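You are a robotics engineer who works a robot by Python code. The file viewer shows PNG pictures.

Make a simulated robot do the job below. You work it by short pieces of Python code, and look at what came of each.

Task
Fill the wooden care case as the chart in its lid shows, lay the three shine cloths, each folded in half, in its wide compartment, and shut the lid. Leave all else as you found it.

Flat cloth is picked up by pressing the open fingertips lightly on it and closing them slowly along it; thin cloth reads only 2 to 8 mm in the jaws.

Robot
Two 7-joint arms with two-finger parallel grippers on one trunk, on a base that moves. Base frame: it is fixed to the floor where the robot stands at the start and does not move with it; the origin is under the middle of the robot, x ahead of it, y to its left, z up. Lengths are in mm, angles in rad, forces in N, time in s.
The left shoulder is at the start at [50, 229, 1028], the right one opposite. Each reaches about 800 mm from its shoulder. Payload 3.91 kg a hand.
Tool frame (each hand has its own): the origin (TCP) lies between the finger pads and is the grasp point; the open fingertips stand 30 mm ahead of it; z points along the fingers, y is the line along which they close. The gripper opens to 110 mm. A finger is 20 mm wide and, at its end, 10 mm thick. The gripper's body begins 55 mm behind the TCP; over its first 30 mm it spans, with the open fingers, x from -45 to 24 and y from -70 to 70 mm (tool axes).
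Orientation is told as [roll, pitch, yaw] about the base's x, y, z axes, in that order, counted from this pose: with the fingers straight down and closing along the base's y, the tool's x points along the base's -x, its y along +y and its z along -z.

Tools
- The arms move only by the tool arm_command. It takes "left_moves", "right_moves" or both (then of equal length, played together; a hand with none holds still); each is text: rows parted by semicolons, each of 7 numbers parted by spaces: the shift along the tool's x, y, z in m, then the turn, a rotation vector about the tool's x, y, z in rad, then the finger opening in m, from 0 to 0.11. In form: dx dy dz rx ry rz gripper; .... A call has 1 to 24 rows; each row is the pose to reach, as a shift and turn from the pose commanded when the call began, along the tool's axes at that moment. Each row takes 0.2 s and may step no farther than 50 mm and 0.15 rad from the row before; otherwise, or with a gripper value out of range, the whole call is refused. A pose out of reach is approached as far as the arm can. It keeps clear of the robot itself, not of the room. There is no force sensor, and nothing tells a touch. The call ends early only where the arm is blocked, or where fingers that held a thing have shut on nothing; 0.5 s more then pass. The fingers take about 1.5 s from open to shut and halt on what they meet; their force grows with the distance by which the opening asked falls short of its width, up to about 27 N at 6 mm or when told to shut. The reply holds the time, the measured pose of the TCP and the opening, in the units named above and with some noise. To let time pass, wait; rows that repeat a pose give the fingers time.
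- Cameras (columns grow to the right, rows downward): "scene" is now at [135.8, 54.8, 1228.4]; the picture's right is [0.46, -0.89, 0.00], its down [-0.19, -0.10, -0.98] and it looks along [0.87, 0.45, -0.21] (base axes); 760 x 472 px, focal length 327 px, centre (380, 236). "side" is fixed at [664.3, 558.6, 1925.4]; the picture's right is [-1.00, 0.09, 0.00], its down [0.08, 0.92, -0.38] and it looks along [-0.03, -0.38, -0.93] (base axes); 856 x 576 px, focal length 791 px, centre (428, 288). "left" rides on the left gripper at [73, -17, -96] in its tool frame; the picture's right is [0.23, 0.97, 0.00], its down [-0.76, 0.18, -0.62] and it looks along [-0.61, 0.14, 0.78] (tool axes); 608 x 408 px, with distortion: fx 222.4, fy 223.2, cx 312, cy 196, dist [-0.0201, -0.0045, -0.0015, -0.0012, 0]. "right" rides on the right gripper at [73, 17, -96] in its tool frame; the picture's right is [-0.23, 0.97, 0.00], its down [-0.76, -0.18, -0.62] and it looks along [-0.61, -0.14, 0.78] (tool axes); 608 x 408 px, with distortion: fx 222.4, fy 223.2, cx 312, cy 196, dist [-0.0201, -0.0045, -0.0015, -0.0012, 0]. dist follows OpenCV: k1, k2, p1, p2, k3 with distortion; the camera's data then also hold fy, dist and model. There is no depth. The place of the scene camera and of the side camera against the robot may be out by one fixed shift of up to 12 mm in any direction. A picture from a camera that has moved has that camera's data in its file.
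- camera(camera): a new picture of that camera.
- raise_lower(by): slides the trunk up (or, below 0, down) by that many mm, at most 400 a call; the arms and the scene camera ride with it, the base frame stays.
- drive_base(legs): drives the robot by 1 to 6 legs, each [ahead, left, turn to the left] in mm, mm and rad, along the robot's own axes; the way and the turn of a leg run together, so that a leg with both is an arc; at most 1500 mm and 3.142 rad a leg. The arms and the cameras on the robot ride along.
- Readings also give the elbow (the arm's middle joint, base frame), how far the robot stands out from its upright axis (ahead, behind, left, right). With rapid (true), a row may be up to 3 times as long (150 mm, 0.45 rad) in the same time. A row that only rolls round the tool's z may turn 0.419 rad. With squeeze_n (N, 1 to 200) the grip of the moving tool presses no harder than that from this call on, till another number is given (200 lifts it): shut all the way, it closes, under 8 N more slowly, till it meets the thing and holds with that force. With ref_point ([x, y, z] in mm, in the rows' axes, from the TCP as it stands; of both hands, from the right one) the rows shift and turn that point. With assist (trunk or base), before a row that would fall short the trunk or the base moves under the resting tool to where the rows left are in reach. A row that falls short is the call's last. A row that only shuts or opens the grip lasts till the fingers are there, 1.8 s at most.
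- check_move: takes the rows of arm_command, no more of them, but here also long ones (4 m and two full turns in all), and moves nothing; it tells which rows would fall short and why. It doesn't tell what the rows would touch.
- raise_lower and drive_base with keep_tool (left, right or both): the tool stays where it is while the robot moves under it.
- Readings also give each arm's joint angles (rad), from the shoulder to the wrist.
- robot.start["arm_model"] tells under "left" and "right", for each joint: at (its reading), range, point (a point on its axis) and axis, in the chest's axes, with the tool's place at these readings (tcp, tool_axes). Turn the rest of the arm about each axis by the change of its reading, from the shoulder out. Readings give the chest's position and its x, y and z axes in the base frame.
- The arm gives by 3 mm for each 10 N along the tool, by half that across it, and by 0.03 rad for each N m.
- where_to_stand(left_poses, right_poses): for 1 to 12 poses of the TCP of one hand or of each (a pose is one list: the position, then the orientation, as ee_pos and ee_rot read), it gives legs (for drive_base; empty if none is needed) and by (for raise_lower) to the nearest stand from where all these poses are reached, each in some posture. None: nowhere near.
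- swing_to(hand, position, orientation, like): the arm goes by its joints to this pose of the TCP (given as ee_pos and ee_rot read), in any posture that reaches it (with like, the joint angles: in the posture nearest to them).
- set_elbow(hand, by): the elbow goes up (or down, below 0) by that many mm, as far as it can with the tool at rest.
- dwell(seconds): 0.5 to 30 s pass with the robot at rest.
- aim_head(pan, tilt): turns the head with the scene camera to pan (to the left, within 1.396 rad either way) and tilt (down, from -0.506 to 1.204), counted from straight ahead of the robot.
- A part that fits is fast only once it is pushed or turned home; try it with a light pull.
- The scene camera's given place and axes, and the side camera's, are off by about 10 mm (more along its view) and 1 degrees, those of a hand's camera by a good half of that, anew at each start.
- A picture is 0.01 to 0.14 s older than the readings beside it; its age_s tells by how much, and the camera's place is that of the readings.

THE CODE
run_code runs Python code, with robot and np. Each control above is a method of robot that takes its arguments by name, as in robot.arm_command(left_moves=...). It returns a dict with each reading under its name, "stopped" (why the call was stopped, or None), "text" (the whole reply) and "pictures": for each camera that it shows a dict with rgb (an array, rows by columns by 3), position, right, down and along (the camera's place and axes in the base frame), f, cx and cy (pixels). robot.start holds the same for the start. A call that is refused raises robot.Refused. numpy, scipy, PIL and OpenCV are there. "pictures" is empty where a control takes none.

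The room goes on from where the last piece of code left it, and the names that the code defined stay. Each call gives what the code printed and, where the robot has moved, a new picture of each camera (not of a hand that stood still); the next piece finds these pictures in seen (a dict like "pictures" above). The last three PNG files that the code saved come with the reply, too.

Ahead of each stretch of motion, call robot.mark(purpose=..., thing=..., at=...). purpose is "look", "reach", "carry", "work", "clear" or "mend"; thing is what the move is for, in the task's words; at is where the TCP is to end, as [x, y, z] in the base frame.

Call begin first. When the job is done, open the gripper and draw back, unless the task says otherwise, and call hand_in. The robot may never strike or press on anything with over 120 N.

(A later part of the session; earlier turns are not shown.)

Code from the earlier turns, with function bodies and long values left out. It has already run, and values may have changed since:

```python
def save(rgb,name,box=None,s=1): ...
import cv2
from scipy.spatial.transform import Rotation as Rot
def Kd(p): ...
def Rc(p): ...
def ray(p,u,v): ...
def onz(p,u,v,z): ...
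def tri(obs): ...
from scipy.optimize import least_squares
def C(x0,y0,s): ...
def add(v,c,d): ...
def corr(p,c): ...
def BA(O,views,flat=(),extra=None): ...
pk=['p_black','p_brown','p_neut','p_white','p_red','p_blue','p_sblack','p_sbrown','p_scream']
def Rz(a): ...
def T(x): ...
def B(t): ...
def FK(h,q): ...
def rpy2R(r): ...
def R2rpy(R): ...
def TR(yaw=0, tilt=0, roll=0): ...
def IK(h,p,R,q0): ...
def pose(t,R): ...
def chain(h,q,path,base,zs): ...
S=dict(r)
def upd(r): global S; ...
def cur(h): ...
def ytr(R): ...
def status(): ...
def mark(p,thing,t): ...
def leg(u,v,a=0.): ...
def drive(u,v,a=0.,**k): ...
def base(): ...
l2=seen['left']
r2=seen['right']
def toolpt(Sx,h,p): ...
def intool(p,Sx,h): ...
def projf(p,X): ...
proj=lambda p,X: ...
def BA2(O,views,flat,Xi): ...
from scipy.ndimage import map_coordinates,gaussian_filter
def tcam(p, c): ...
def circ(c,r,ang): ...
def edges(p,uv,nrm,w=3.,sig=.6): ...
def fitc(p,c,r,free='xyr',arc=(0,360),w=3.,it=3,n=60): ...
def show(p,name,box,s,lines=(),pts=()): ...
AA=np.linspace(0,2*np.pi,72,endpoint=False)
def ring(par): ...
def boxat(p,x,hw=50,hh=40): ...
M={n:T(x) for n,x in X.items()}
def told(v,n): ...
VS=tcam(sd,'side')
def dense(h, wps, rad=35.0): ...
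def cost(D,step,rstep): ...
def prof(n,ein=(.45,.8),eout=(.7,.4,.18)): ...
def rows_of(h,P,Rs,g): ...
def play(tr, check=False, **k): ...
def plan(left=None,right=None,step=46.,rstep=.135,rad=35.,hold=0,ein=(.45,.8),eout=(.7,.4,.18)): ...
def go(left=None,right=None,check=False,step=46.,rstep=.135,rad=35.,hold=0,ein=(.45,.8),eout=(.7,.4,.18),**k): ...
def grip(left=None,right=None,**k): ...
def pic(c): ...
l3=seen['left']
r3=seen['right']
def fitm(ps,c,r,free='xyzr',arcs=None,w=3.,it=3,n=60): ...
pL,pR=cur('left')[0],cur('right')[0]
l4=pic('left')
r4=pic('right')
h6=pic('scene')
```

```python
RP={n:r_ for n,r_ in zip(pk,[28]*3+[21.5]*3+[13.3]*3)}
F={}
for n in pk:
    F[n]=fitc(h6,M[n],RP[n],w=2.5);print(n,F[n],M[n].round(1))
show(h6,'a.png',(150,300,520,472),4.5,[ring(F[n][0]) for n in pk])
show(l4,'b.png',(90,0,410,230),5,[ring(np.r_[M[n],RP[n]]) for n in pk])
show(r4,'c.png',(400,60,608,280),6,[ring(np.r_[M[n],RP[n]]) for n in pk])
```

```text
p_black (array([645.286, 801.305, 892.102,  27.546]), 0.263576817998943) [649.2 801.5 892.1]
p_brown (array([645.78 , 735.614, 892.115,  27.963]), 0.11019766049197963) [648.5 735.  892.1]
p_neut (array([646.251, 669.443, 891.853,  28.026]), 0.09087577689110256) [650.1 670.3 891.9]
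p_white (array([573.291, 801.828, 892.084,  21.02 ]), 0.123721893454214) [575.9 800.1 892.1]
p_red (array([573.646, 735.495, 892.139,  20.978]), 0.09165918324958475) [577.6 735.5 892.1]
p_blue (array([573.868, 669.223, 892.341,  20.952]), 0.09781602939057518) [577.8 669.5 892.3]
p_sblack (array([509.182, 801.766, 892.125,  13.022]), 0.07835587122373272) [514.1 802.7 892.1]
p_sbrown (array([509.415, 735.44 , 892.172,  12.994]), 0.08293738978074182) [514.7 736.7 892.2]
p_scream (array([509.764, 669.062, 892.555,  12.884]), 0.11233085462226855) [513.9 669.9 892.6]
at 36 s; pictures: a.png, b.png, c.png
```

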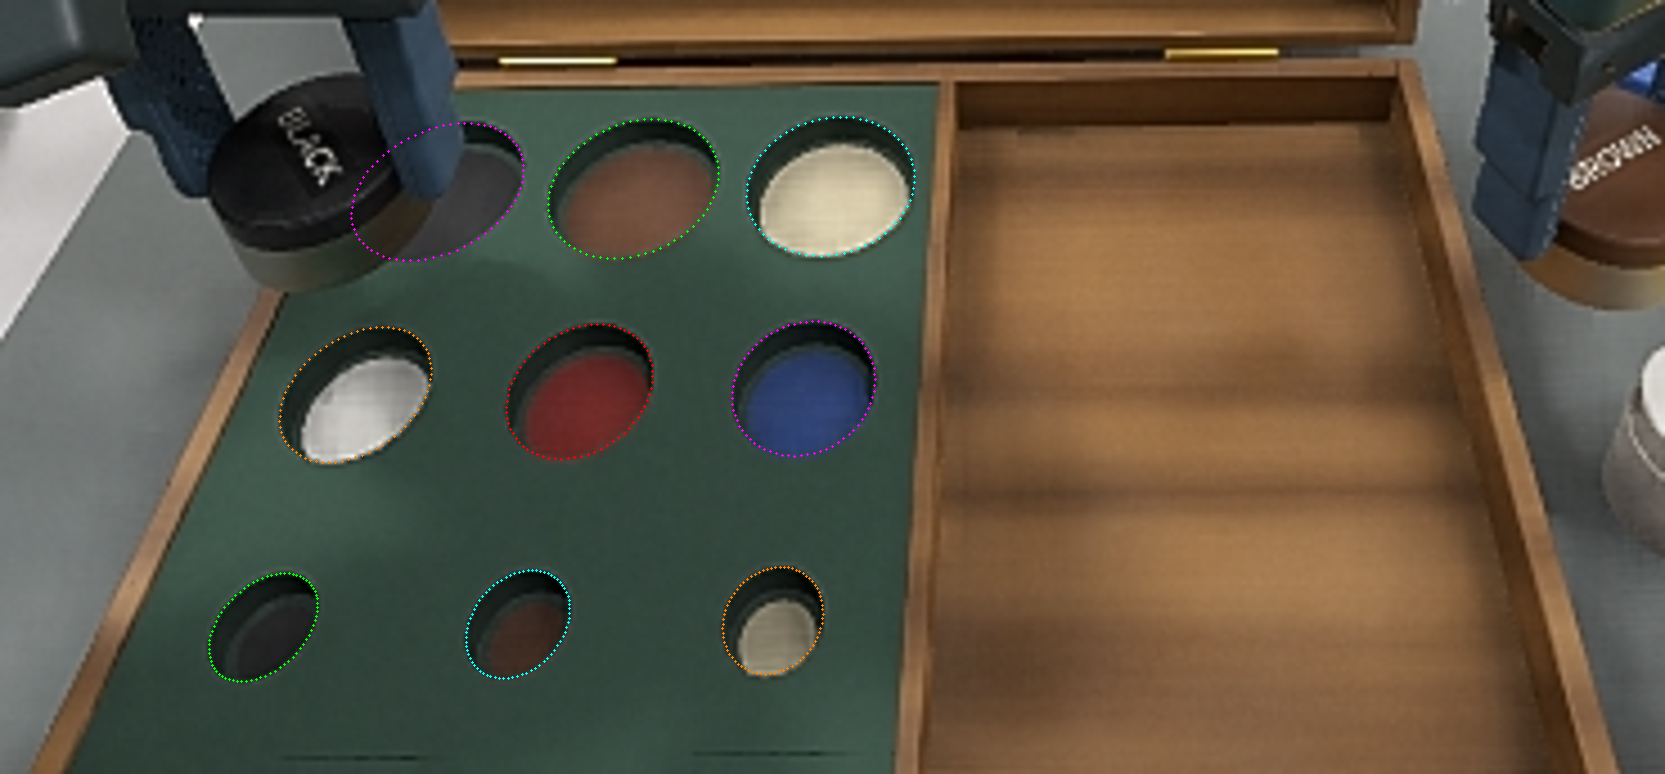

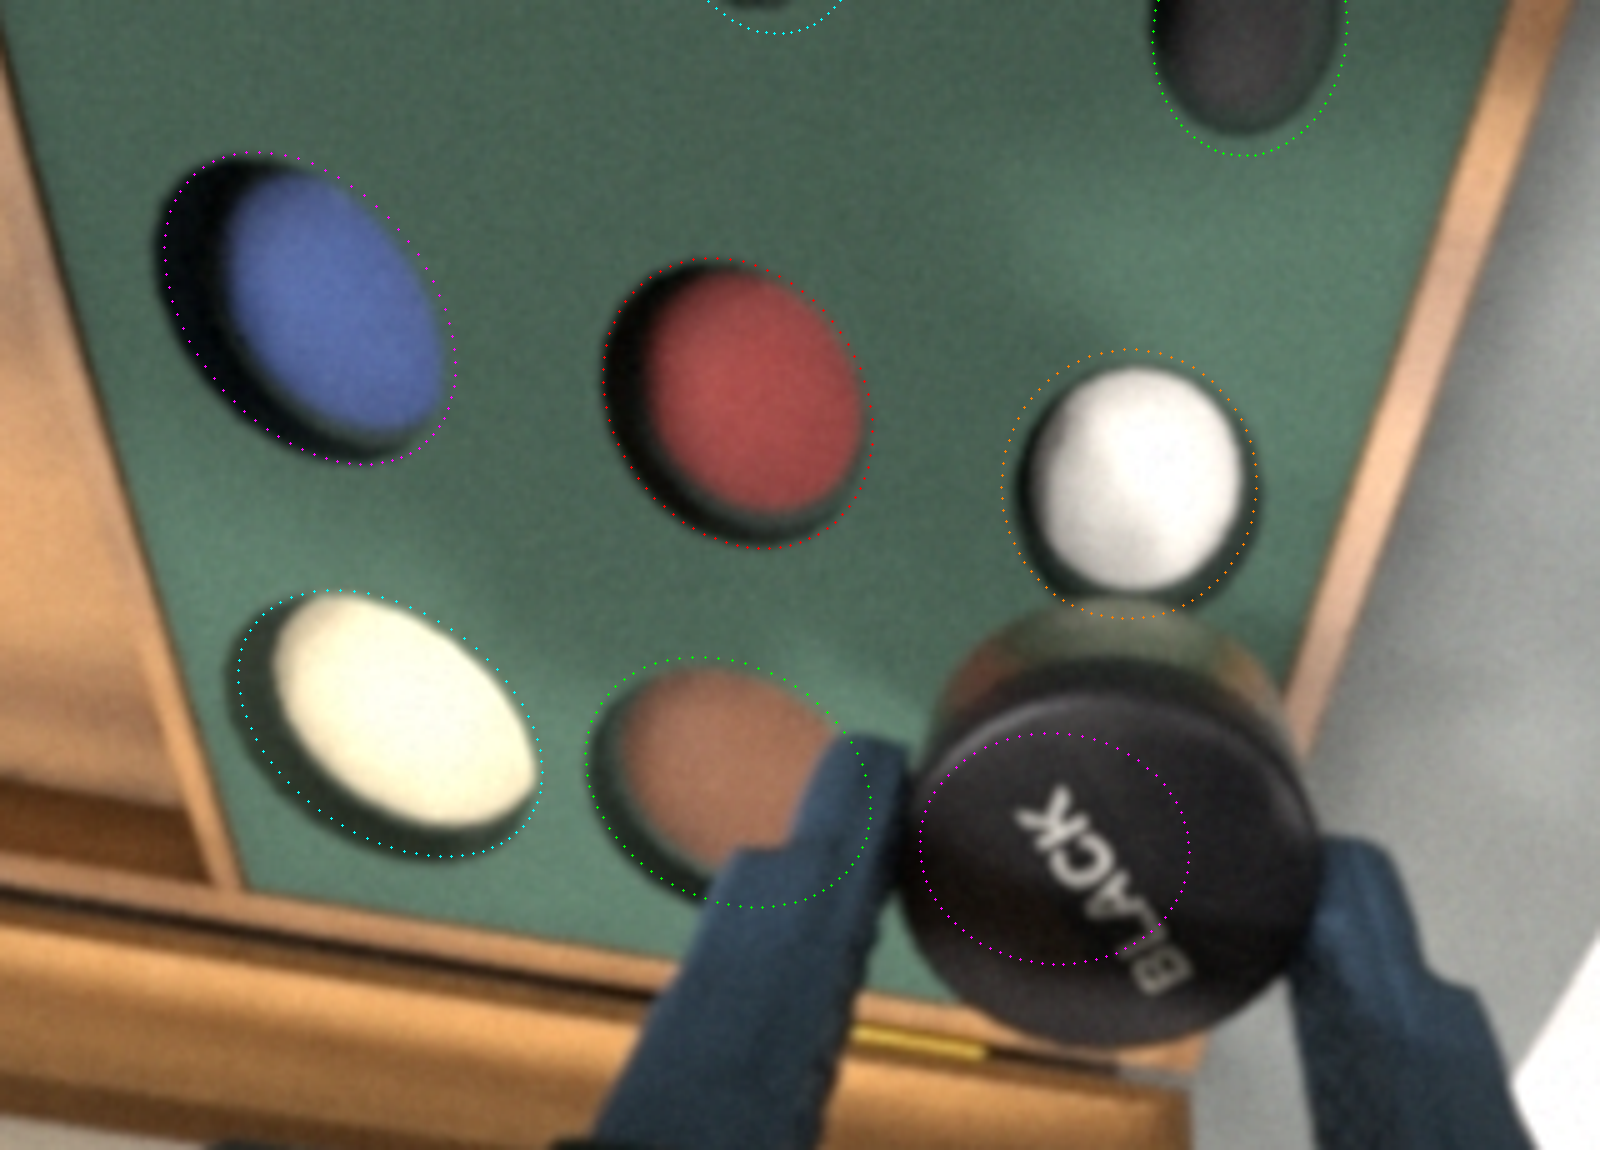

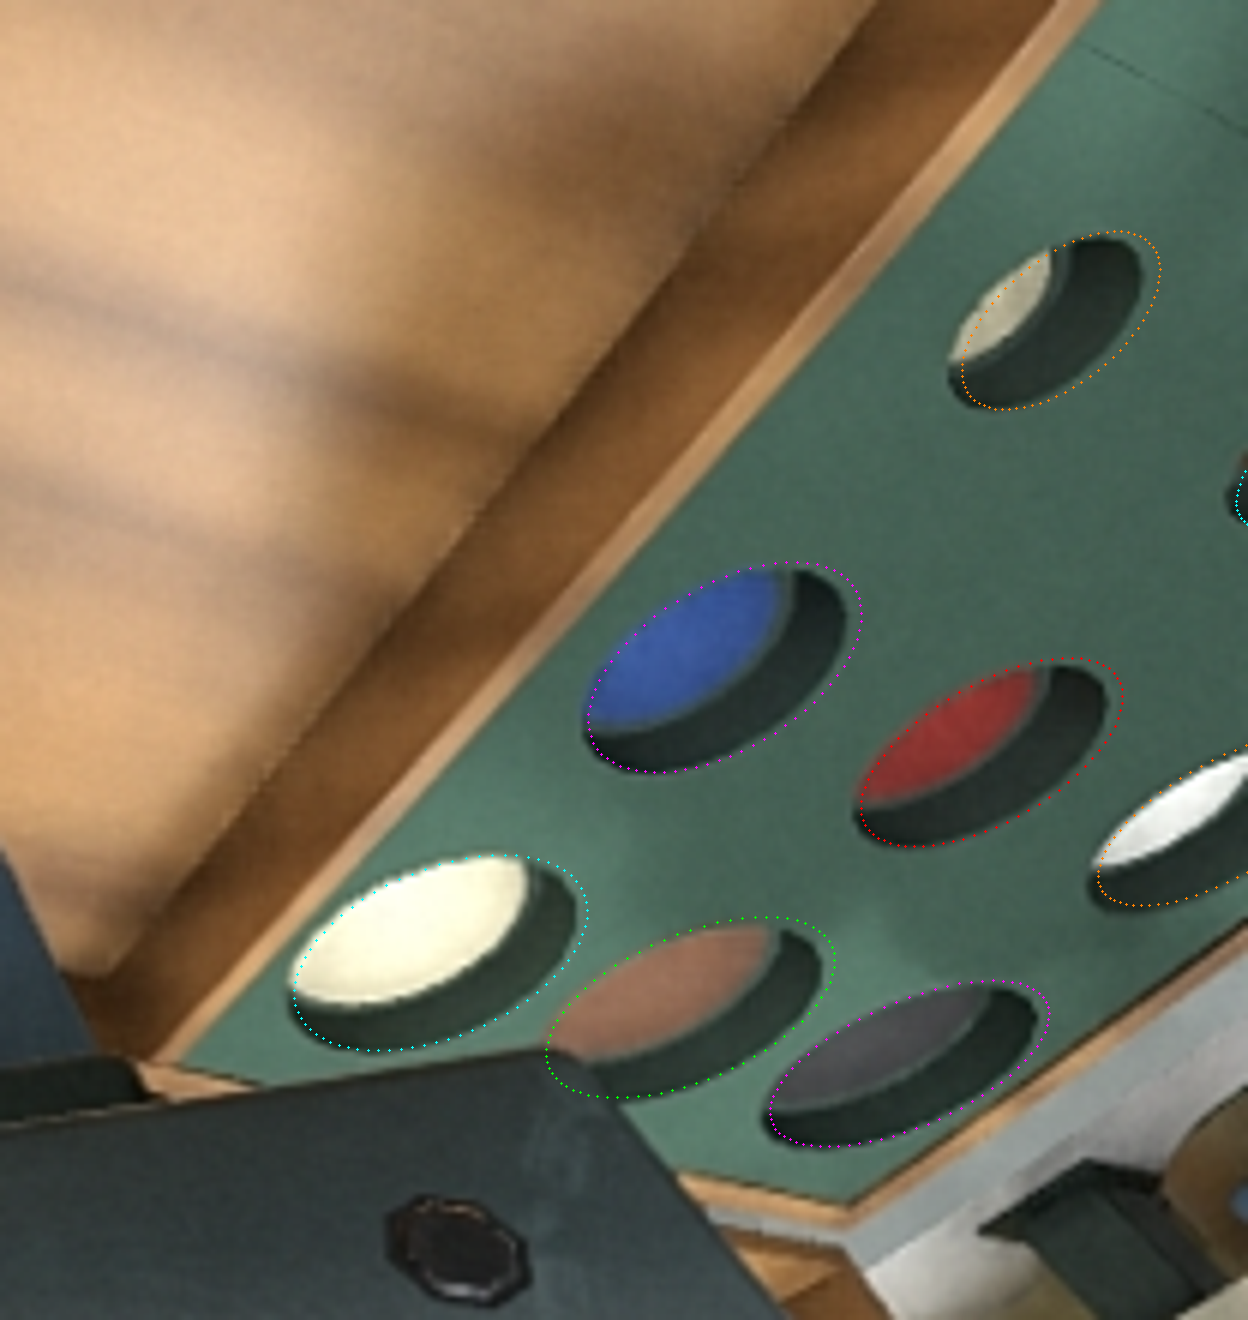

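```python
PK={n:(du,dv,r_) for n,(du,r_,dv) in zip(pk,[(a,b,c) for a,b in((0,28.),(-72.2,21.),(-136.35,13.)) for c in(66.3,0,-66.3)])}
PD=14.
def cpt(cp,x):  # case coords -> table frame ; cp=(u,v,z,yaw,rx,ry)
    return np.array(x,float)@Rot.from_rotvec([cp[4],cp[5],cp[3]]).as_matrix().T+cp[:3]
def rays(p,uv):
    K,d=Kd(p);x=cv2.undistortPoints(np.array(uv,float).reshape(-1,1,2),K,d)[:,0]
    return np.c_[x,np.ones(len(x))]@Rc(p)
def hit(p,uv,z):
    d=rays(p,np.atleast_2d(uv));return p['position']+d*((z-p['position'][2])/d[:,2])[:,None]
def samp(im,uv): return np.stack([map_coordinates(im[...,k],[uv[...,1]-.5,uv[...,0]-.5],order=1,mode='nearest') for k in range(3)],-1)
def isfoam(c): return (c[...,1]>c[...,0]*1.12)&(c[...,1]>c[...,2]*1.02)&(c[...,1]>38)
def hull(p,pts,grow=3):
    m=np.zeros(p['rgb'].shape[:2],np.uint8);uv=projf(p,np.array(pts,float))
    cv2.fillConvexPoly(m,cv2.convexHull(np.clip(uv-.5,-2000,2000).round().astype(np.int32)),1);return cv2.dilate(m,np.ones((2*grow+1,)*2,np.uint8))>0
def handmask(p,h,pose=None,gap=None,held=None):
    t,R=pose or cur(h);g=(gap or S[h+'_finger_gap'])/2;m=np.zeros(p['rgb'].shape[:2],bool)
    W=lambda a:np.array(a,float)@R.T+t
    for sg in(1,-1):
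        m|=hull(p,W([[x,sg*y,z] for x in(10,-10) for y in(g,g+10) for z in(30,0)]))
        m|=hull(p,W([[x,sg*y,z] for x in(11,-11) for y in(g,g+18) for z in(8,-50)]))
    m|=hull(p,W([[x,y,-53] for x in(25,-25) for y in(66,-66)]));m[330:]=True
    if held is not None: m|=hull(p,W(held))
    return m
FILLED={}
def fitcase(p,cp,mask=None,free=4,it=4,w0=6.,viz=None):
    cp=np.array(cp,float);im=gaussian_filter(p['rgb'].astype(float),(.5,.5,0));H,W_=im.shape[:2];cp0=cp.copy()
    mask=np.zeros((H,W_),bool) if mask is None else mask.copy()
    for n,(rr_,hh) in FILLED.items():
        if n in PK: mask|=hull(p,cpt(cp,np.r_[circ([*PK[n][:2],0],rr_,AA),circ([*PK[n][:2],hh],rr_,AA)]),2)
    for k in range(it):
        w=[w0,3,2.5,2.5,2.5,2.5][k];Pm=[];E=[];N=[]
        for n,(a,b,r_) in PK.items():
            if n in FILLED: continue
            ang=np.linspace(0,2*np.pi,int(r_*3),endpoint=False);x=circ([a,b,0],r_,ang)
            if ((cpt(cp,x)-p['position'])@p['along']).min()<30: continue
            uv=projf(p,cpt(cp,x));tg=projf(p,cpt(cp,circ([a,b,0],r_,ang+.01)))-uv
            nr=np.c_[tg[:,1],-tg[:,0]];nr/=np.linalg.norm(nr,axis=1)[:,None];c=cpt(cp,[a,b,0]);nr*=np.sign(((uv-projf(p,c))*nr).sum(1))[:,None]
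            d=[np.linalg.norm(hit(p,uv-nr*s_,cp[2]-PD)[:,:2]-c[:2],axis=1) for s_ in(.1,3.)]
            ok=((d[0]>r_)&(d[1]>r_))|((d[0]<r_-3.2)&(d[1]<r_-3.2))
            ok&=(uv[:,0]>5)&(uv[:,0]<W_-5)&(uv[:,1]>5)&(uv[:,1]<H-5)
            for i in np.where(ok)[0]:
                if mask[int(uv[i,1]),int(uv[i,0])]: continue
                t=np.arange(w+1,-w-.01,-.2);v=samp(im,uv[i]+nr[i]*t[:,None]);o=v[:4].mean(0)
                if not isfoam(o): continue
                df=np.linalg.norm(v-o,axis=1);j=np.argmax(df>22)
                if df[j]<=22: continue
                top=df[j:j+11].max();j2=np.argmax(df>top/2)
                if j2==0: continue
                tt=np.interp(top/2,df[j2-1:j2+1],t[j2-1:j2+1]);Pm.append(x[i]);E.append(uv[i]+nr[i]*tt);N.append(nr[i])
        Pm,E,N=map(np.array,(Pm,E,N))
        def f(y):
            q=cp.copy();q[:free]=y[:free];return np.r_[((projf(p,cpt(q,Pm))-E)*N).sum(1)-y[-1],(q[3:]-cp0[3:])/.01*.8,y[-1]*4,(q[:3]-cp0[:3])/8]
        s=least_squares(f,np.r_[cp[:free],0],loss='cauchy',f_scale=.5,x_scale=np.r_[[1,1,1,.01,.01,.01][:free],1]);cp[:free]=s.x[:free]
    print(' case',cp,'n',len(Pm),'res %.2f bias %.2f'%(np.median(abs(s.fun[:len(Pm)])),s.x[-1]))
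    if viz: show(p,viz,(40,0,608,300),2.8,[cpt(cp,circ([a,b,0],r_,AA)) for a,b,r_ in PK.values()][:9]+[])
    return cp
CP0=np.array([649,735.3,892.1,.006,0,0])
print('scene');fitcase(h6,CP0,free=4);
print('side');fitcase(VS,CP0,free=2);
def cylpts(c,r,h): return np.r_[circ(c,r,AA),circ(np.array(c)+[0,0,h],r,AA)]
TINH=cylpts([0,0,20],28,28)
for h,p in(('left',l4),('right',r4)):
    print(h);m=handmask(p,h,held=TINH);cp=fitcase(p,CP0,m,viz='a.png' if h=='left' else 'b.png');fitcase(p,CP0,m,free=6)
    t,R=cur(h);yw=np.degrees(ytr(R)[0])
    par,e=fitc(p,t+R@[0,0,21.5],27,free='xyz',arc=[(yw-70,yw+70),],w=4);print(' tin in tool',R.T@(par[:3]-t),e)
    par,e=fitc(p,t+R@[0,0,21.5],27,free='xy',arc=[(yw-70,yw+70),],w=4);print(' tin in tool',R.T@(par[:3]-t),e)
```

```text
scene
 case [645.719 735.777 892.17    0.003   0.      0.   ] n 396 res 0.08 bias 0.00
side
Traceback (most recent call last):
  File "code21", line 60, in <module>
    print('side');fitcase(VS,CP0,free=2);
                  ~~~~~~~^^^^^^^^^^^^^^^
  File "code21", line 54, in fitcase
    s=least_squares(f,np.r_[cp[:free],0],loss='cauchy',f_scale=.5,x_scale=np.r_[[1,1,1,.01,.01,.01][:free],1]);cp[:free]=s.x[:free]
  File "code21", line 53, in f
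    q=cp.copy();q[:free]=y[:free];return np.r_[((projf(p,cpt(q,Pm))-E)*N).sum(1)-y[-1],(q[3:]-cp0[3:])/.01*.8,y[-1]*4,(q[:3]-cp0[:3])/8]
                                                         ~~~^^^^^^
  File "code21", line 5, in cpt
    return np.array(x,float)@Rot.from_rotvec([cp[4],cp[5],cp[3]]).as_matrix().T+cp[:3]
           ~~~~~~~~~~~~~~~~~^~~~~~~~~~~~~~~~~~~~~~~~~~~~~~~~~~~~~~~~~~~~~~~~~~~
ValueError: matmul: Input operand 1 has a mismatch in its core dimension 0, with gufunc signature (n?,k),(k,m?)->(n?,m?) (size 3 is different from 0)
at 36 s; pictures: none, as the robot has not moved
```

```python
def cylpts(c,r,h): return np.r_[circ(c,r,AA),circ(np.array(c)+[0,0,h],r,AA)]
TINH=cylpts([0,0,20],28,28)
CP0[3]=.004
for h,p in(('left',l4),('right',r4)):
    print(h);m=handmask(p,h,held=TINH);cp=fitcase(p,CP0,m,viz='a.png' if h=='left' else 'b.png');fitcase(p,CP0,m,free=6)
    t,R=cur(h);yw=np.degrees(ytr(R)[0])
    par,e=fitc(p,t+R@[0,0,21.5],27,free='xyz',arc=[(yw-70,yw+70),],w=4);print(' tin in tool',R.T@(par[:3]-t),e)
    par,e=fitc(p,t+R@[0,0,21.5],27,free='xy',arc=[(yw-70,yw+70),],w=4);print(' tin in tool',R.T@(par[:3]-t),e)
```

```text
left
 case [649.175 736.238 895.124   0.01    0.      0.   ] n 205 res 0.13 bias -0.24
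 case [649.323 736.141 894.637   0.008  -0.007   0.   ] n 204 res 0.12 bias -0.22
 tin in tool [-0.893  0.774 22.04 ] 0.15742602943620781
 tin in tool [-0.392  0.704 21.5  ] 0.14175562847142373
right
 case [651.505 735.615 891.145  -0.002   0.      0.   ] n 274 res 0.12 bias -0.02
 case [651.437 735.308 891.418  -0.002  -0.003  -0.002] n 273 res 0.09 bias -0.04
 tin in tool [ 1.722 -0.938 21.363] 0.12093949749079852
 tin in tool [ 1.583 -0.973 21.512] 0.1182152728732132
at 36 s; pictures: a.png, b.png
```

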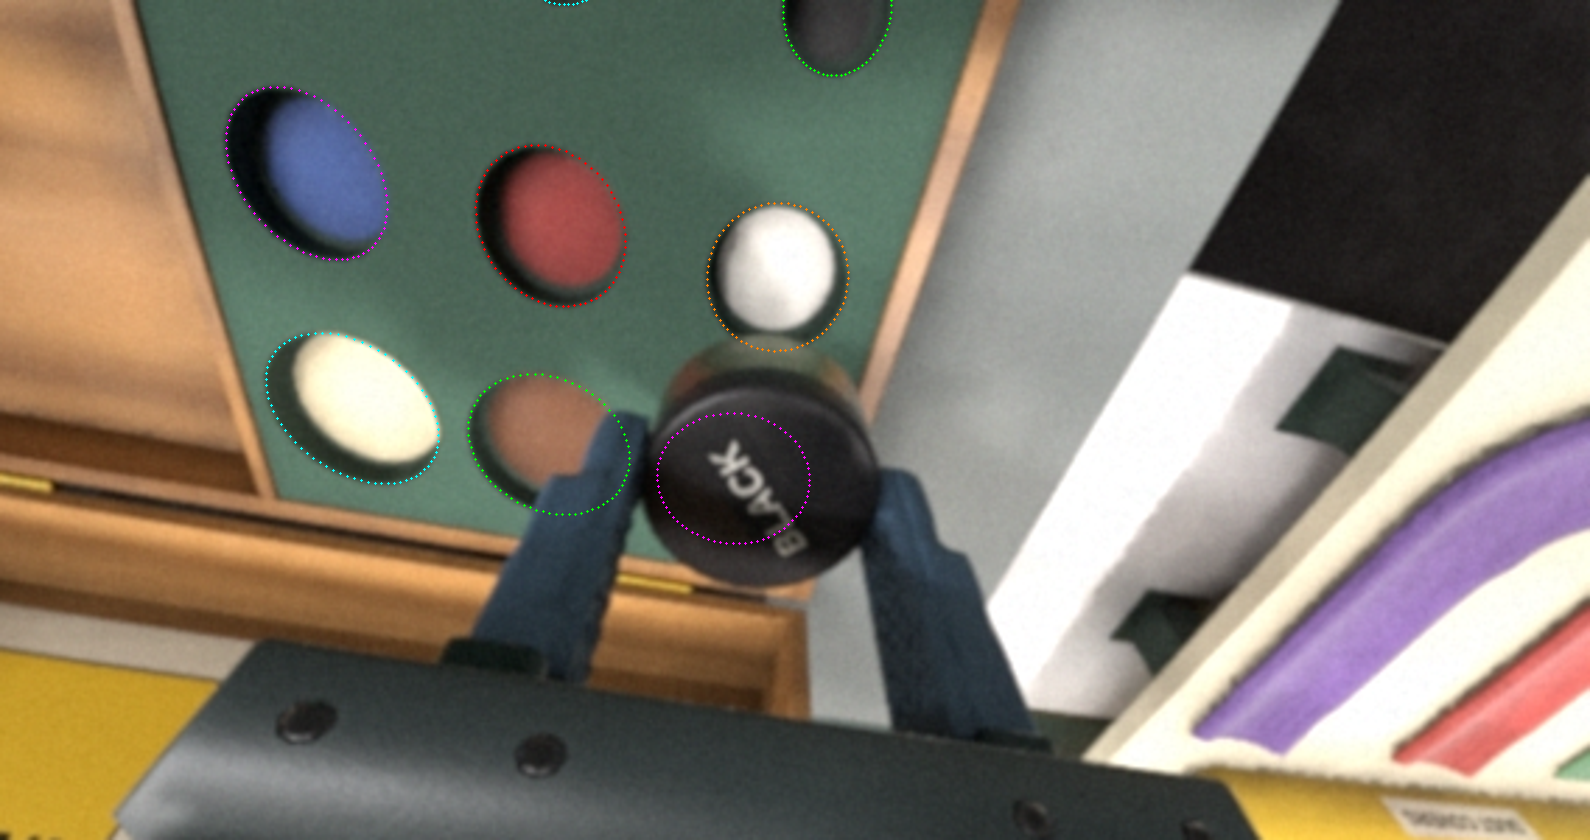

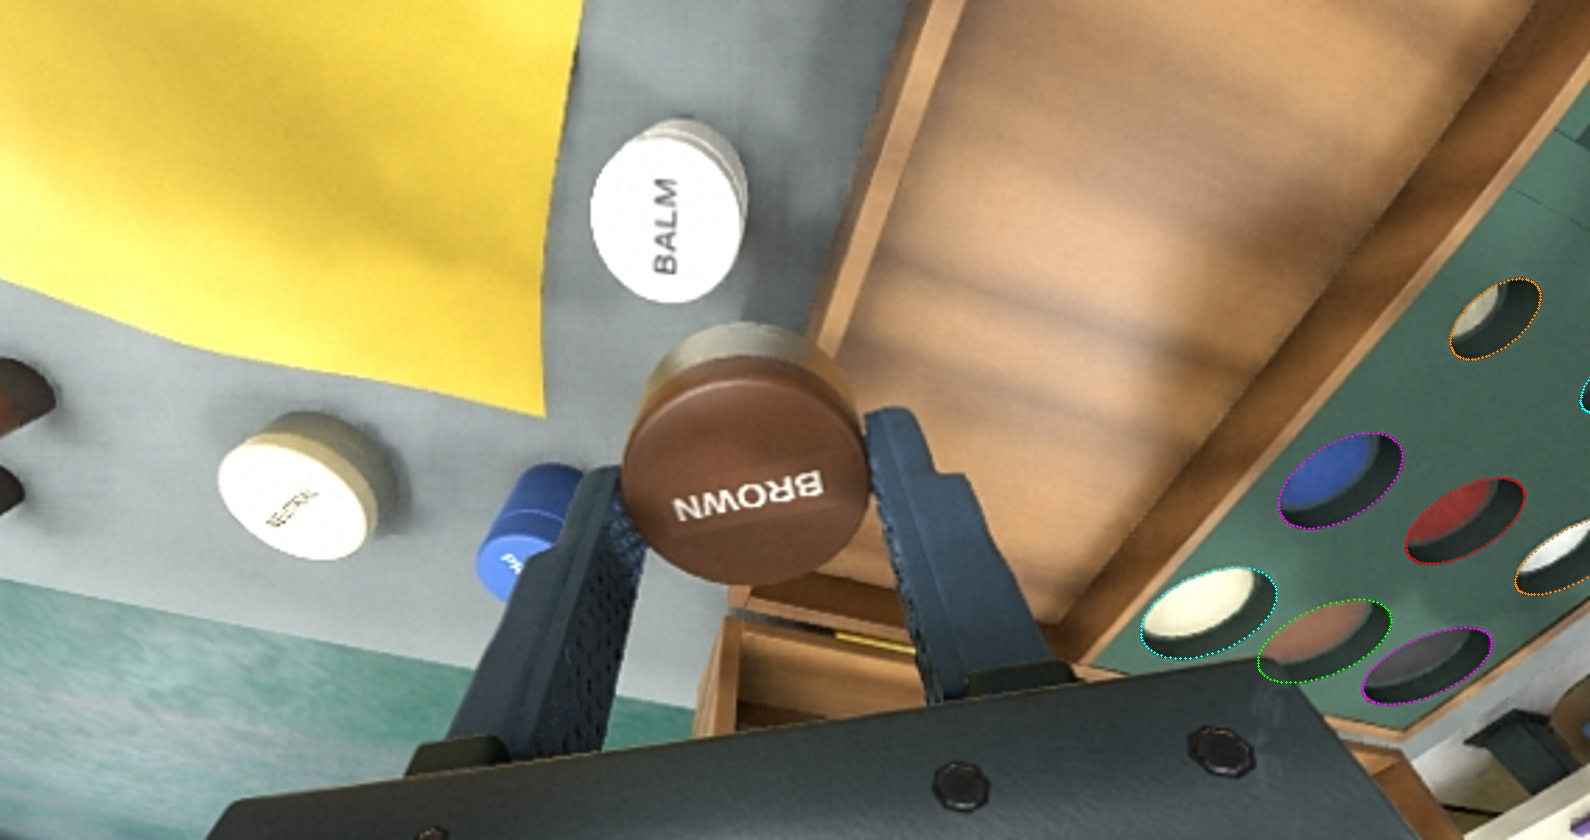

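```python
CPh={'left':np.array([649.2,736.2,895.1,.009,0,0]),'right':np.array([651.5,735.5,891.3,0.,0,0])}
def pocket(h,n): return cpt(CPh[h],[*PK[n][:2],0])
def tintool(h,p,z=21.5,r_=27.,free='xy',viz=None):
    t,R=cur(h);yw=np.degrees(ytr(R)[0])
    par,e=fitc(p,t+R@[0,0,z],r_,free=free,arc=[(yw-75,yw+75),],w=4)
    return R.T@(par[:3]-t),e
off=np.array([-.5,.7,47.])
tg=pocket('left','p_black')+[0,0,9]-TR(0)@off
mark('carry','black tin',tg-[0,0,22])
go(left=[(tg+[0,0,25],TR(0)),(tg,)],step=30,rad=20);status()
p=pic('left');CPh['left']=fitcase(p,CPh['left'],handmask(p,'left',held=TINH),viz='a.png');o,e=tintool('left',p);print(o,e)
t,R=cur('left');print('tin bottom minus pocket',t+R@[o[0],o[1],47]-pocket('left','p_black'))
```

```text
left [648.8 801.6 950.8] ytr [-0.002 -0.     0.   ] gap 53.0 q [ 1.31  0.79 -1.28  1.81  1.41 -1.71  0.98] elb [ 467. 1039. 1103.]
right [591.9 445.9 995.7] ytr [ 0.502 -0.002 -0.006] gap 53.3 q [ 1.41  0.75 -1.29  2.01  1.54 -1.78  0.74] elb [ 477.  176. 1125.]
base [191.256 603.472  -0.002] chest [ 191.3  603.5 1157.7] t 37.5
 case [649.27  736.192 895.124   0.009   0.      0.   ] n 192 res 0.20 bias -0.24
[-0.211  0.788 21.5  ] 0.3437905500741861
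tin bottom minus pocket [ 0.326 -0.144  8.676]
at 38 s; pictures: scene, left, side, a.png
```

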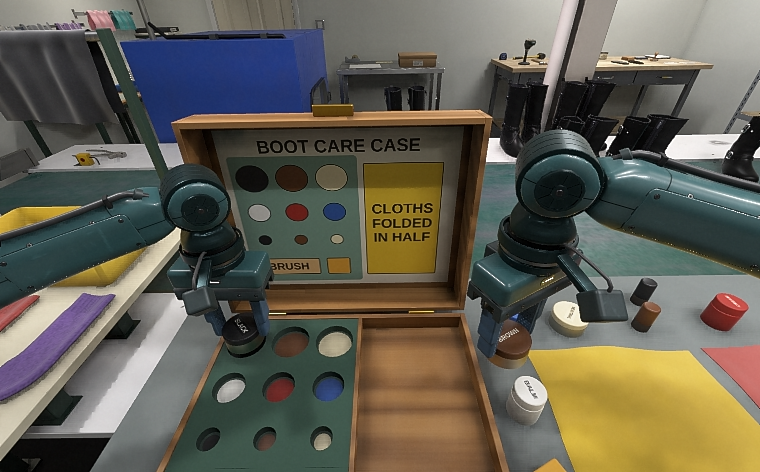

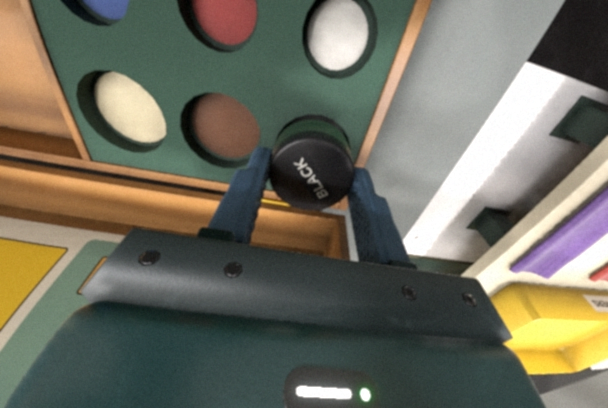

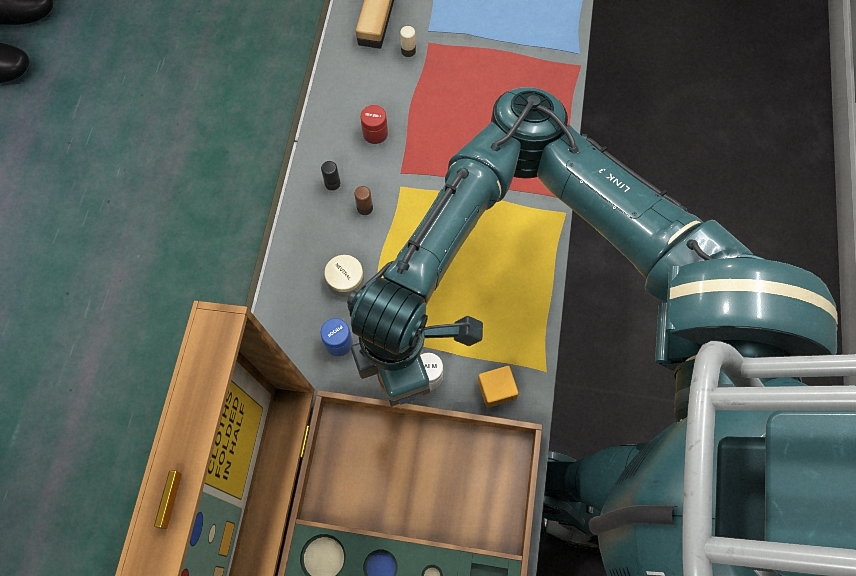

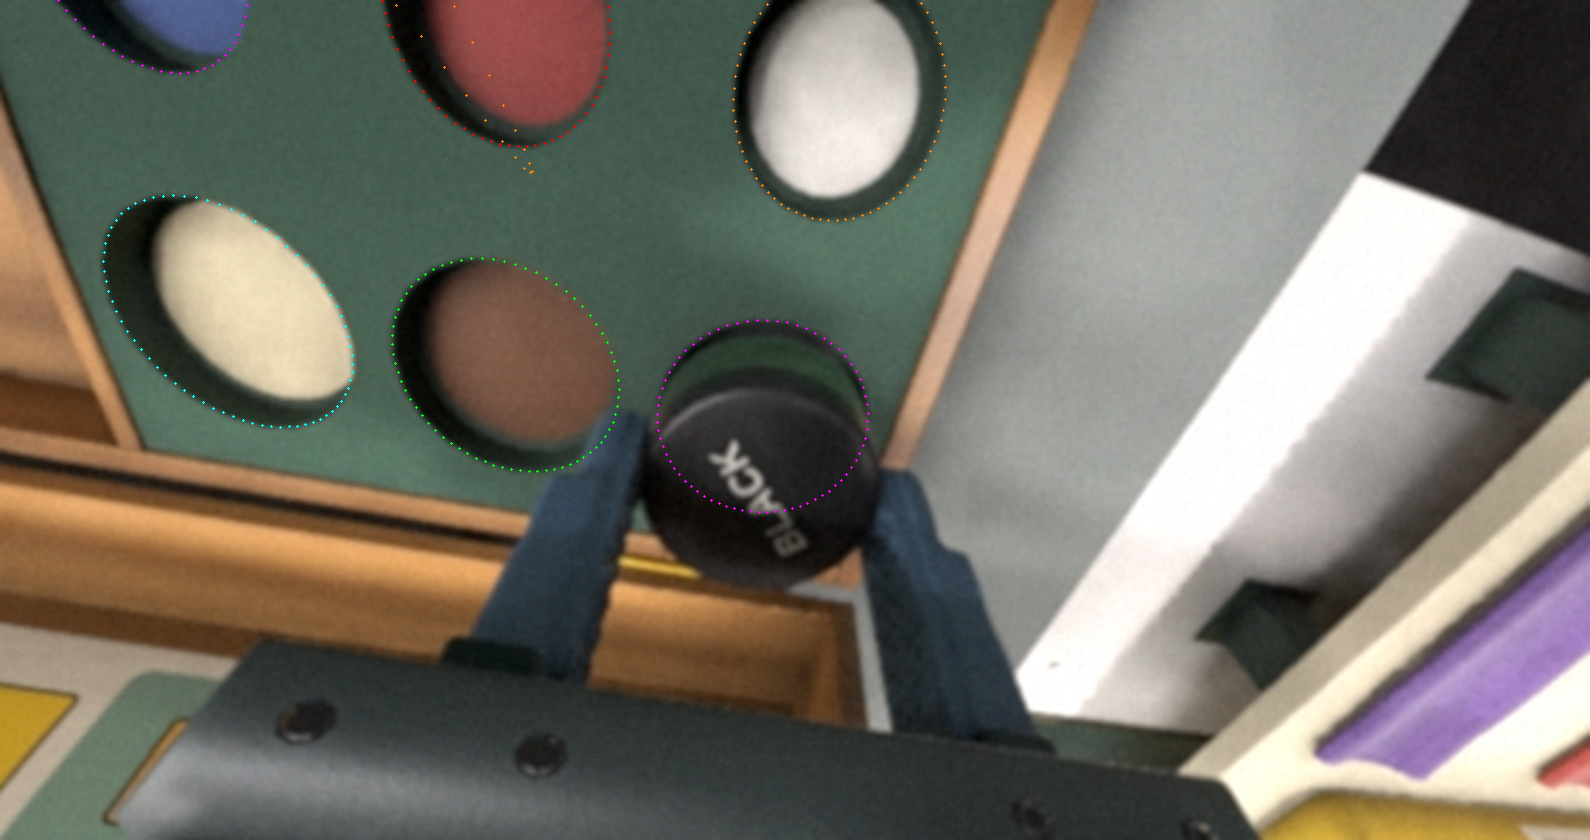

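```python
for n,arc in(('p_neut',(-110,20)),('p_white',(-100,120)),('p_red',(-120,40))):
    c=pocket('left',n);print(n,fitc(p,c-[0,0,14],PK[n][2]-3,free='z',arc=arc,w=4)[0]-np.r_[c,0])
c=cpt([645.7,735.8,892.2,.003,0,0],[0,-66.3,0]);print(fitc(h6,c-[0,0,14],25,free='zr',arc=(-90,90),w=2)[0]-np.r_[c,0])
t,R=cur('left');tg=pocket('left','p_black')+[0,0,-12.5]-TR(0)@[-.4,.75,47]
go(left=[(tg,TR(0))],step=8,ein=(),eout=(.6,));status()
p=pic('left');print(tintool('left',p));show(p,'a.png',(200,80,420,240),5)
```

```text
p_neut [  0.      0.    -10.949  25.   ]
p_white [  0.      0.    -11.151  18.   ]
p_red [  0.      0.    -11.605  18.   ]
[  0.      0.    -11.559  25.304]
left off by [-0.3 -0.2  2.9]
left [647.9 801.5 932.5] ytr [-0.002 -0.     0.   ] gap 53.0 q [ 1.27  0.79 -1.3   1.81  1.38 -1.67  0.98] elb [ 465. 1039. 1095.]
right [591.5 445.9 996. ] ytr [ 0.502 -0.002 -0.006] gap 53.3 q [ 1.41  0.75 -1.29  2.01  1.54 -1.78  0.74] elb [ 477.  176. 1125.]
base [190.63  603.1    -0.002] chest [ 190.6  603.1 1157.9] t 38.6
(array([-0.158,  0.65 , 21.5  ]), 0.12314826583457676)
at 39 s; pictures: scene, left, side, a.png
```

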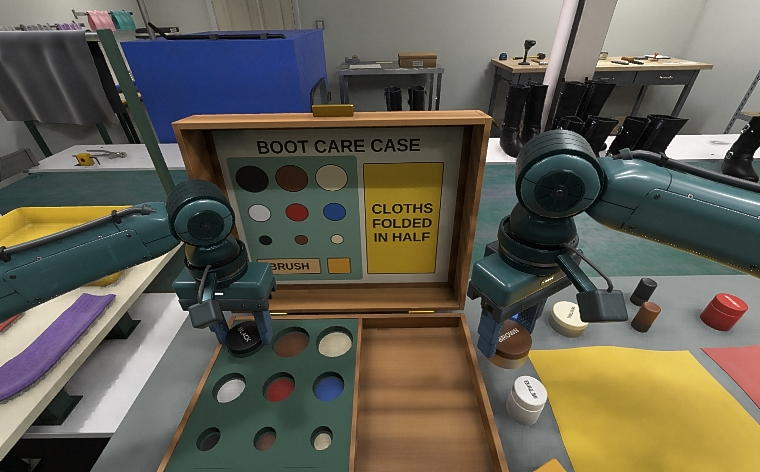

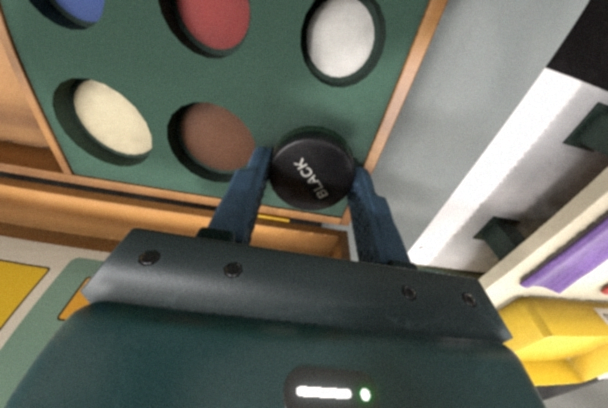

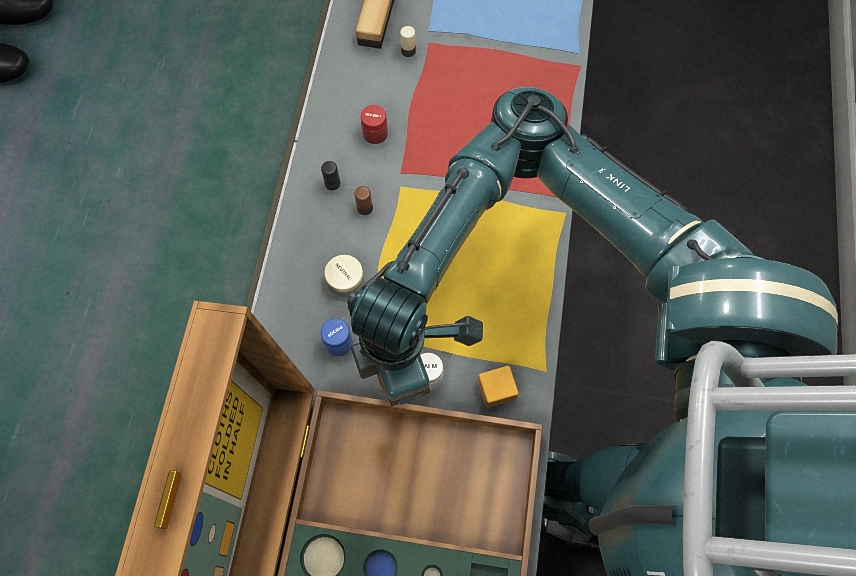

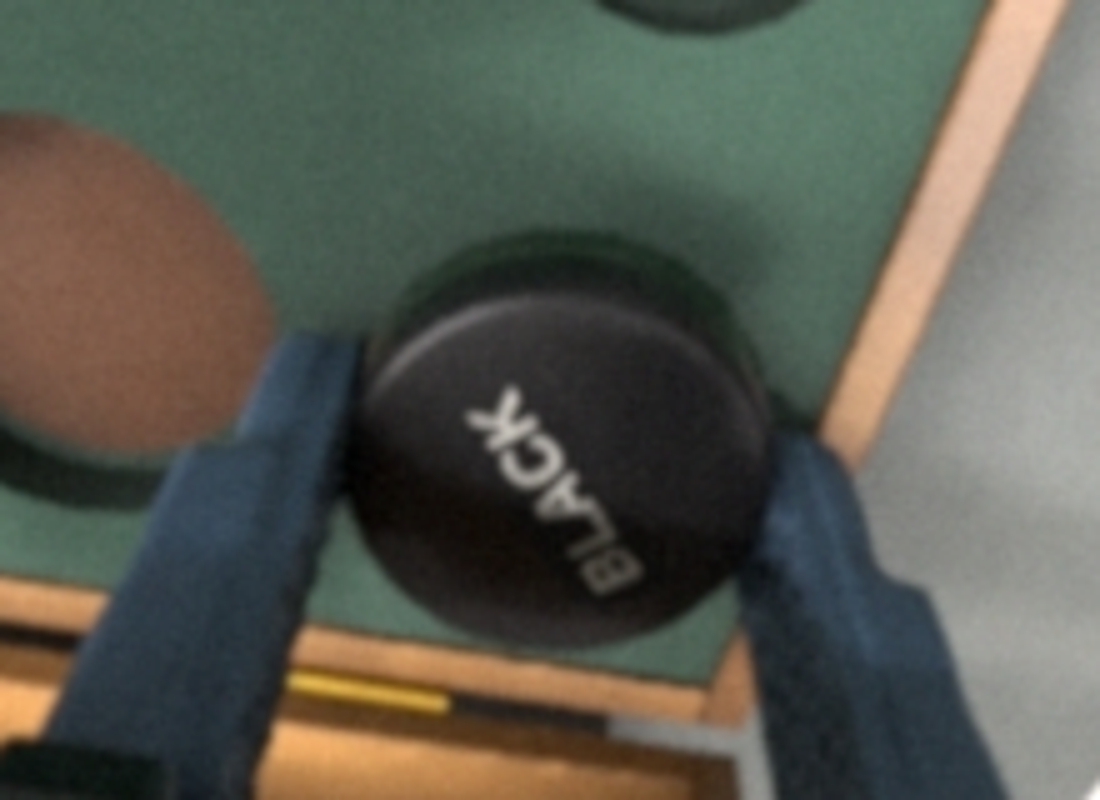

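```python
PD=11.7
mark('clear','black tin',[520,1000,1010])
grip(left=64)
FILLED['p_black']=(27.5,19)
t=cur('left')[0]
offR=np.array([1.6,-.95,49.]);YB=.75
tg=pocket('right','p_brown')+[0,0,9]-TR(YB)@offR
Lw=[(t+[0,0,60],),([590,880,1005],),([520,1000,1010],TR(.1))]
go(left=Lw)
mark('carry','brown tin',tg-[0,0,20])
Rw=[([tg[0]-8,tg[1]-10,990],TR(YB)),(tg,)]
go(right=Rw,check=True)
go(right=Rw,rad=30);status()
p=pic('right');CPh['right']=fitcase(p,CPh['right'],handmask(p,'right',held=TINH),viz='a.png');o,e=tintool('right',p);print(o,e)
t,R=cur('right');print('tin bottom minus pocket',t+R@[o[0],o[1],49]-pocket('right','p_brown'))
```

```text
every row is in reach
left [ 519.2  999.5 1009.9] ytr [ 0.101 -0.003 -0.002] gap 64.1 q [ 1.31  1.58 -1.15  2.14  1.66 -1.7   0.67] elb [ 258. 1143. 1158.]
right [651.4 737.6 949.2] ytr [0.749 0.002 0.   ] gap 53.3 q [ 1.48 -0.21 -1.49  1.05  1.44 -1.61  0.5 ] elb [ 539.  459. 1129.]
base [191.159 603.447  -0.002] chest [ 191.2  603.4 1154.1] t 43.7
 case [650.613 734.902 891.      0.      0.      0.   ] n 163 res 0.12 bias -0.14
[ 1.683 -1.692 21.497] 0.23531946076645183
tin bottom minus pocket [0.739 0.386 9.197]
at 44 s; pictures: scene, right, left, side, a.png
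```

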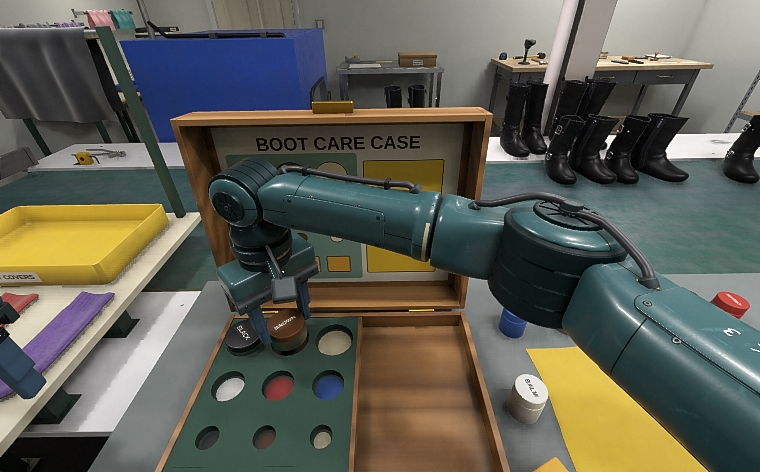

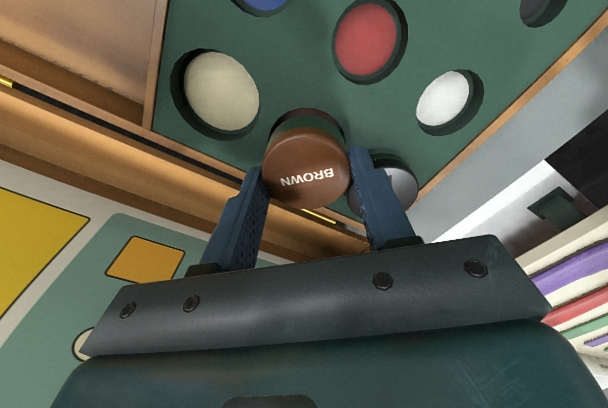

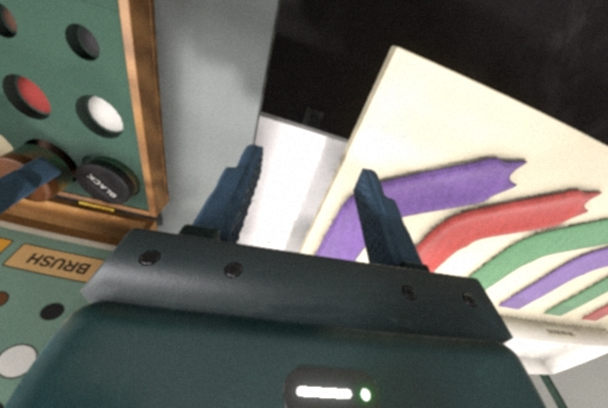

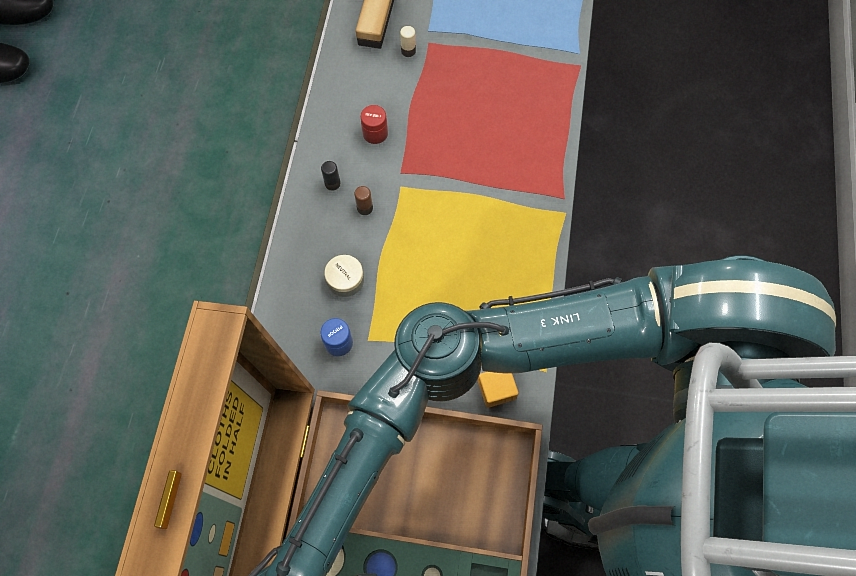

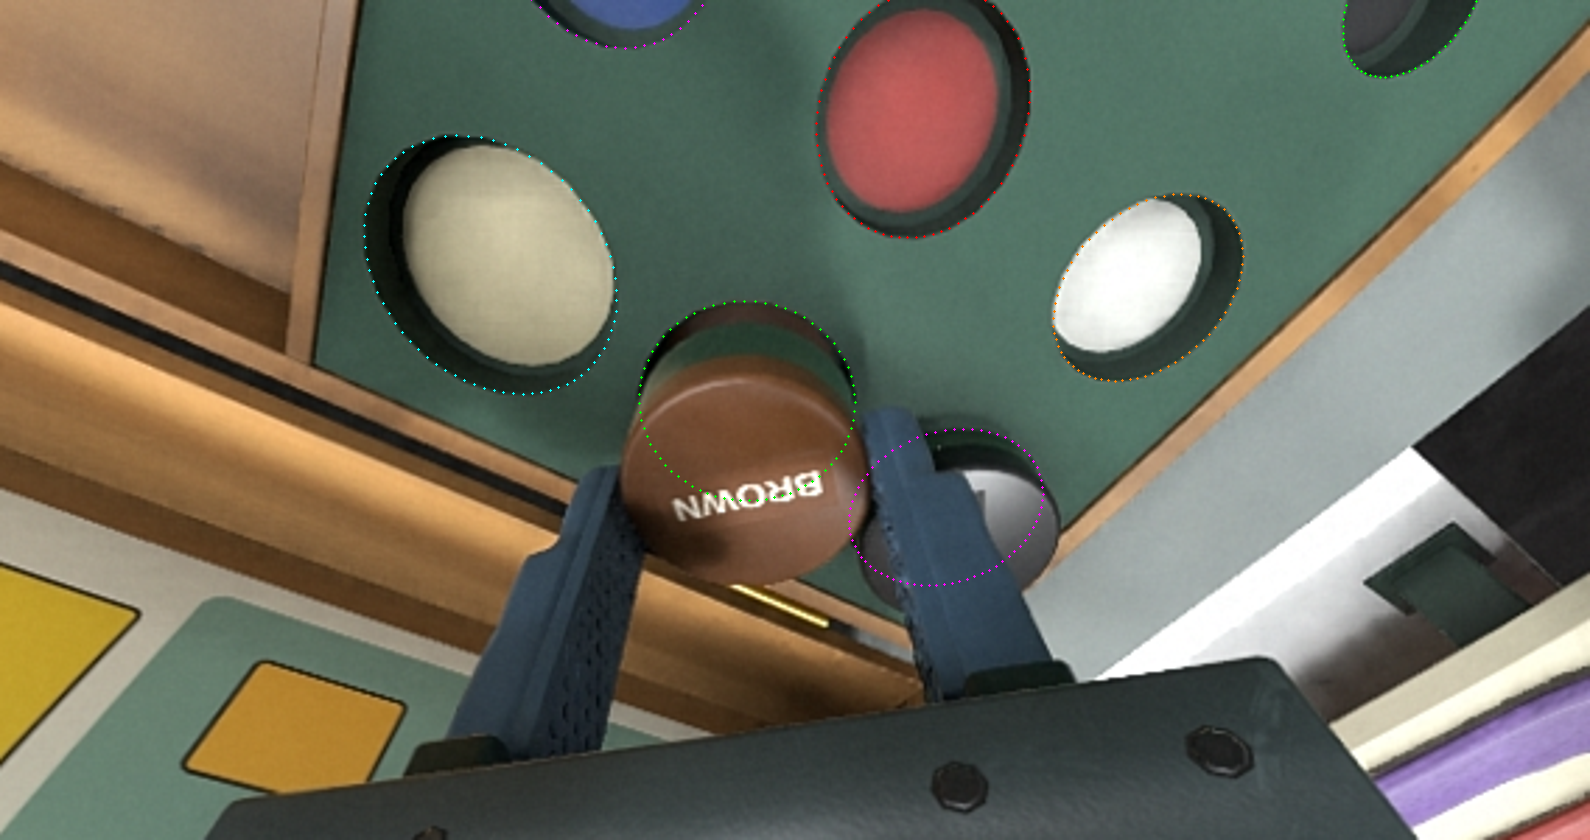

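```python
tg=pocket('right','p_brown')+[0,0,-11.5]-TR(YB)@offR
go(right=[(tg,TR(YB))],step=8,ein=(),eout=(.6,))
t=cur('right')[0];print(t-tg)
if t[2]-tg[2]<3.5:
    mark('clear','brown tin',t+[0,0,55]);grip(right=62);FILLED['p_brown']=(27.5,19)
    mark('reach','neutral tin',[702,290,910])
    go(right=[(t+[-3,0,55],),([625,420,1000],TR(.2),74),([698,290,975],TR(0),74)],rad=60);status()
    p=pic('right');par,e=fitc(p,M['t_neut']-[0,0,2],27,free='xyz',arc=(-100,100),w=6);print(par,e,M['t_neut'])
    show(p,'a.png',boxat(p,par[:3],70,55),6,[ring(par)])
```

```text
[-0.004 -0.176  1.2  ]
right off by [-2.   0.1  1.2]
left [ 519.1  999.5 1009.9] ytr [ 0.101 -0.003 -0.002] gap 64.1 q [ 1.31  1.58 -1.15  2.14  1.66 -1.7   0.67] elb [ 258. 1143. 1159.]
right [696.  290.1 976.2] ytr [-0.007 -0.004 -0.003] gap 72.2 q [ 1.45  0.93 -1.37  1.55  1.5  -1.68  0.61] elb [ 440.  137. 1135.]
base [191.114 603.228  -0.002] chest [ 191.1  603.2 1154.7] t 48.5
[700.363 287.11  886.964  27.   ] 0.08419104171295724 [701.54  290.174 889.298]
at 48 s; pictures: scene, right, side, a.png
```

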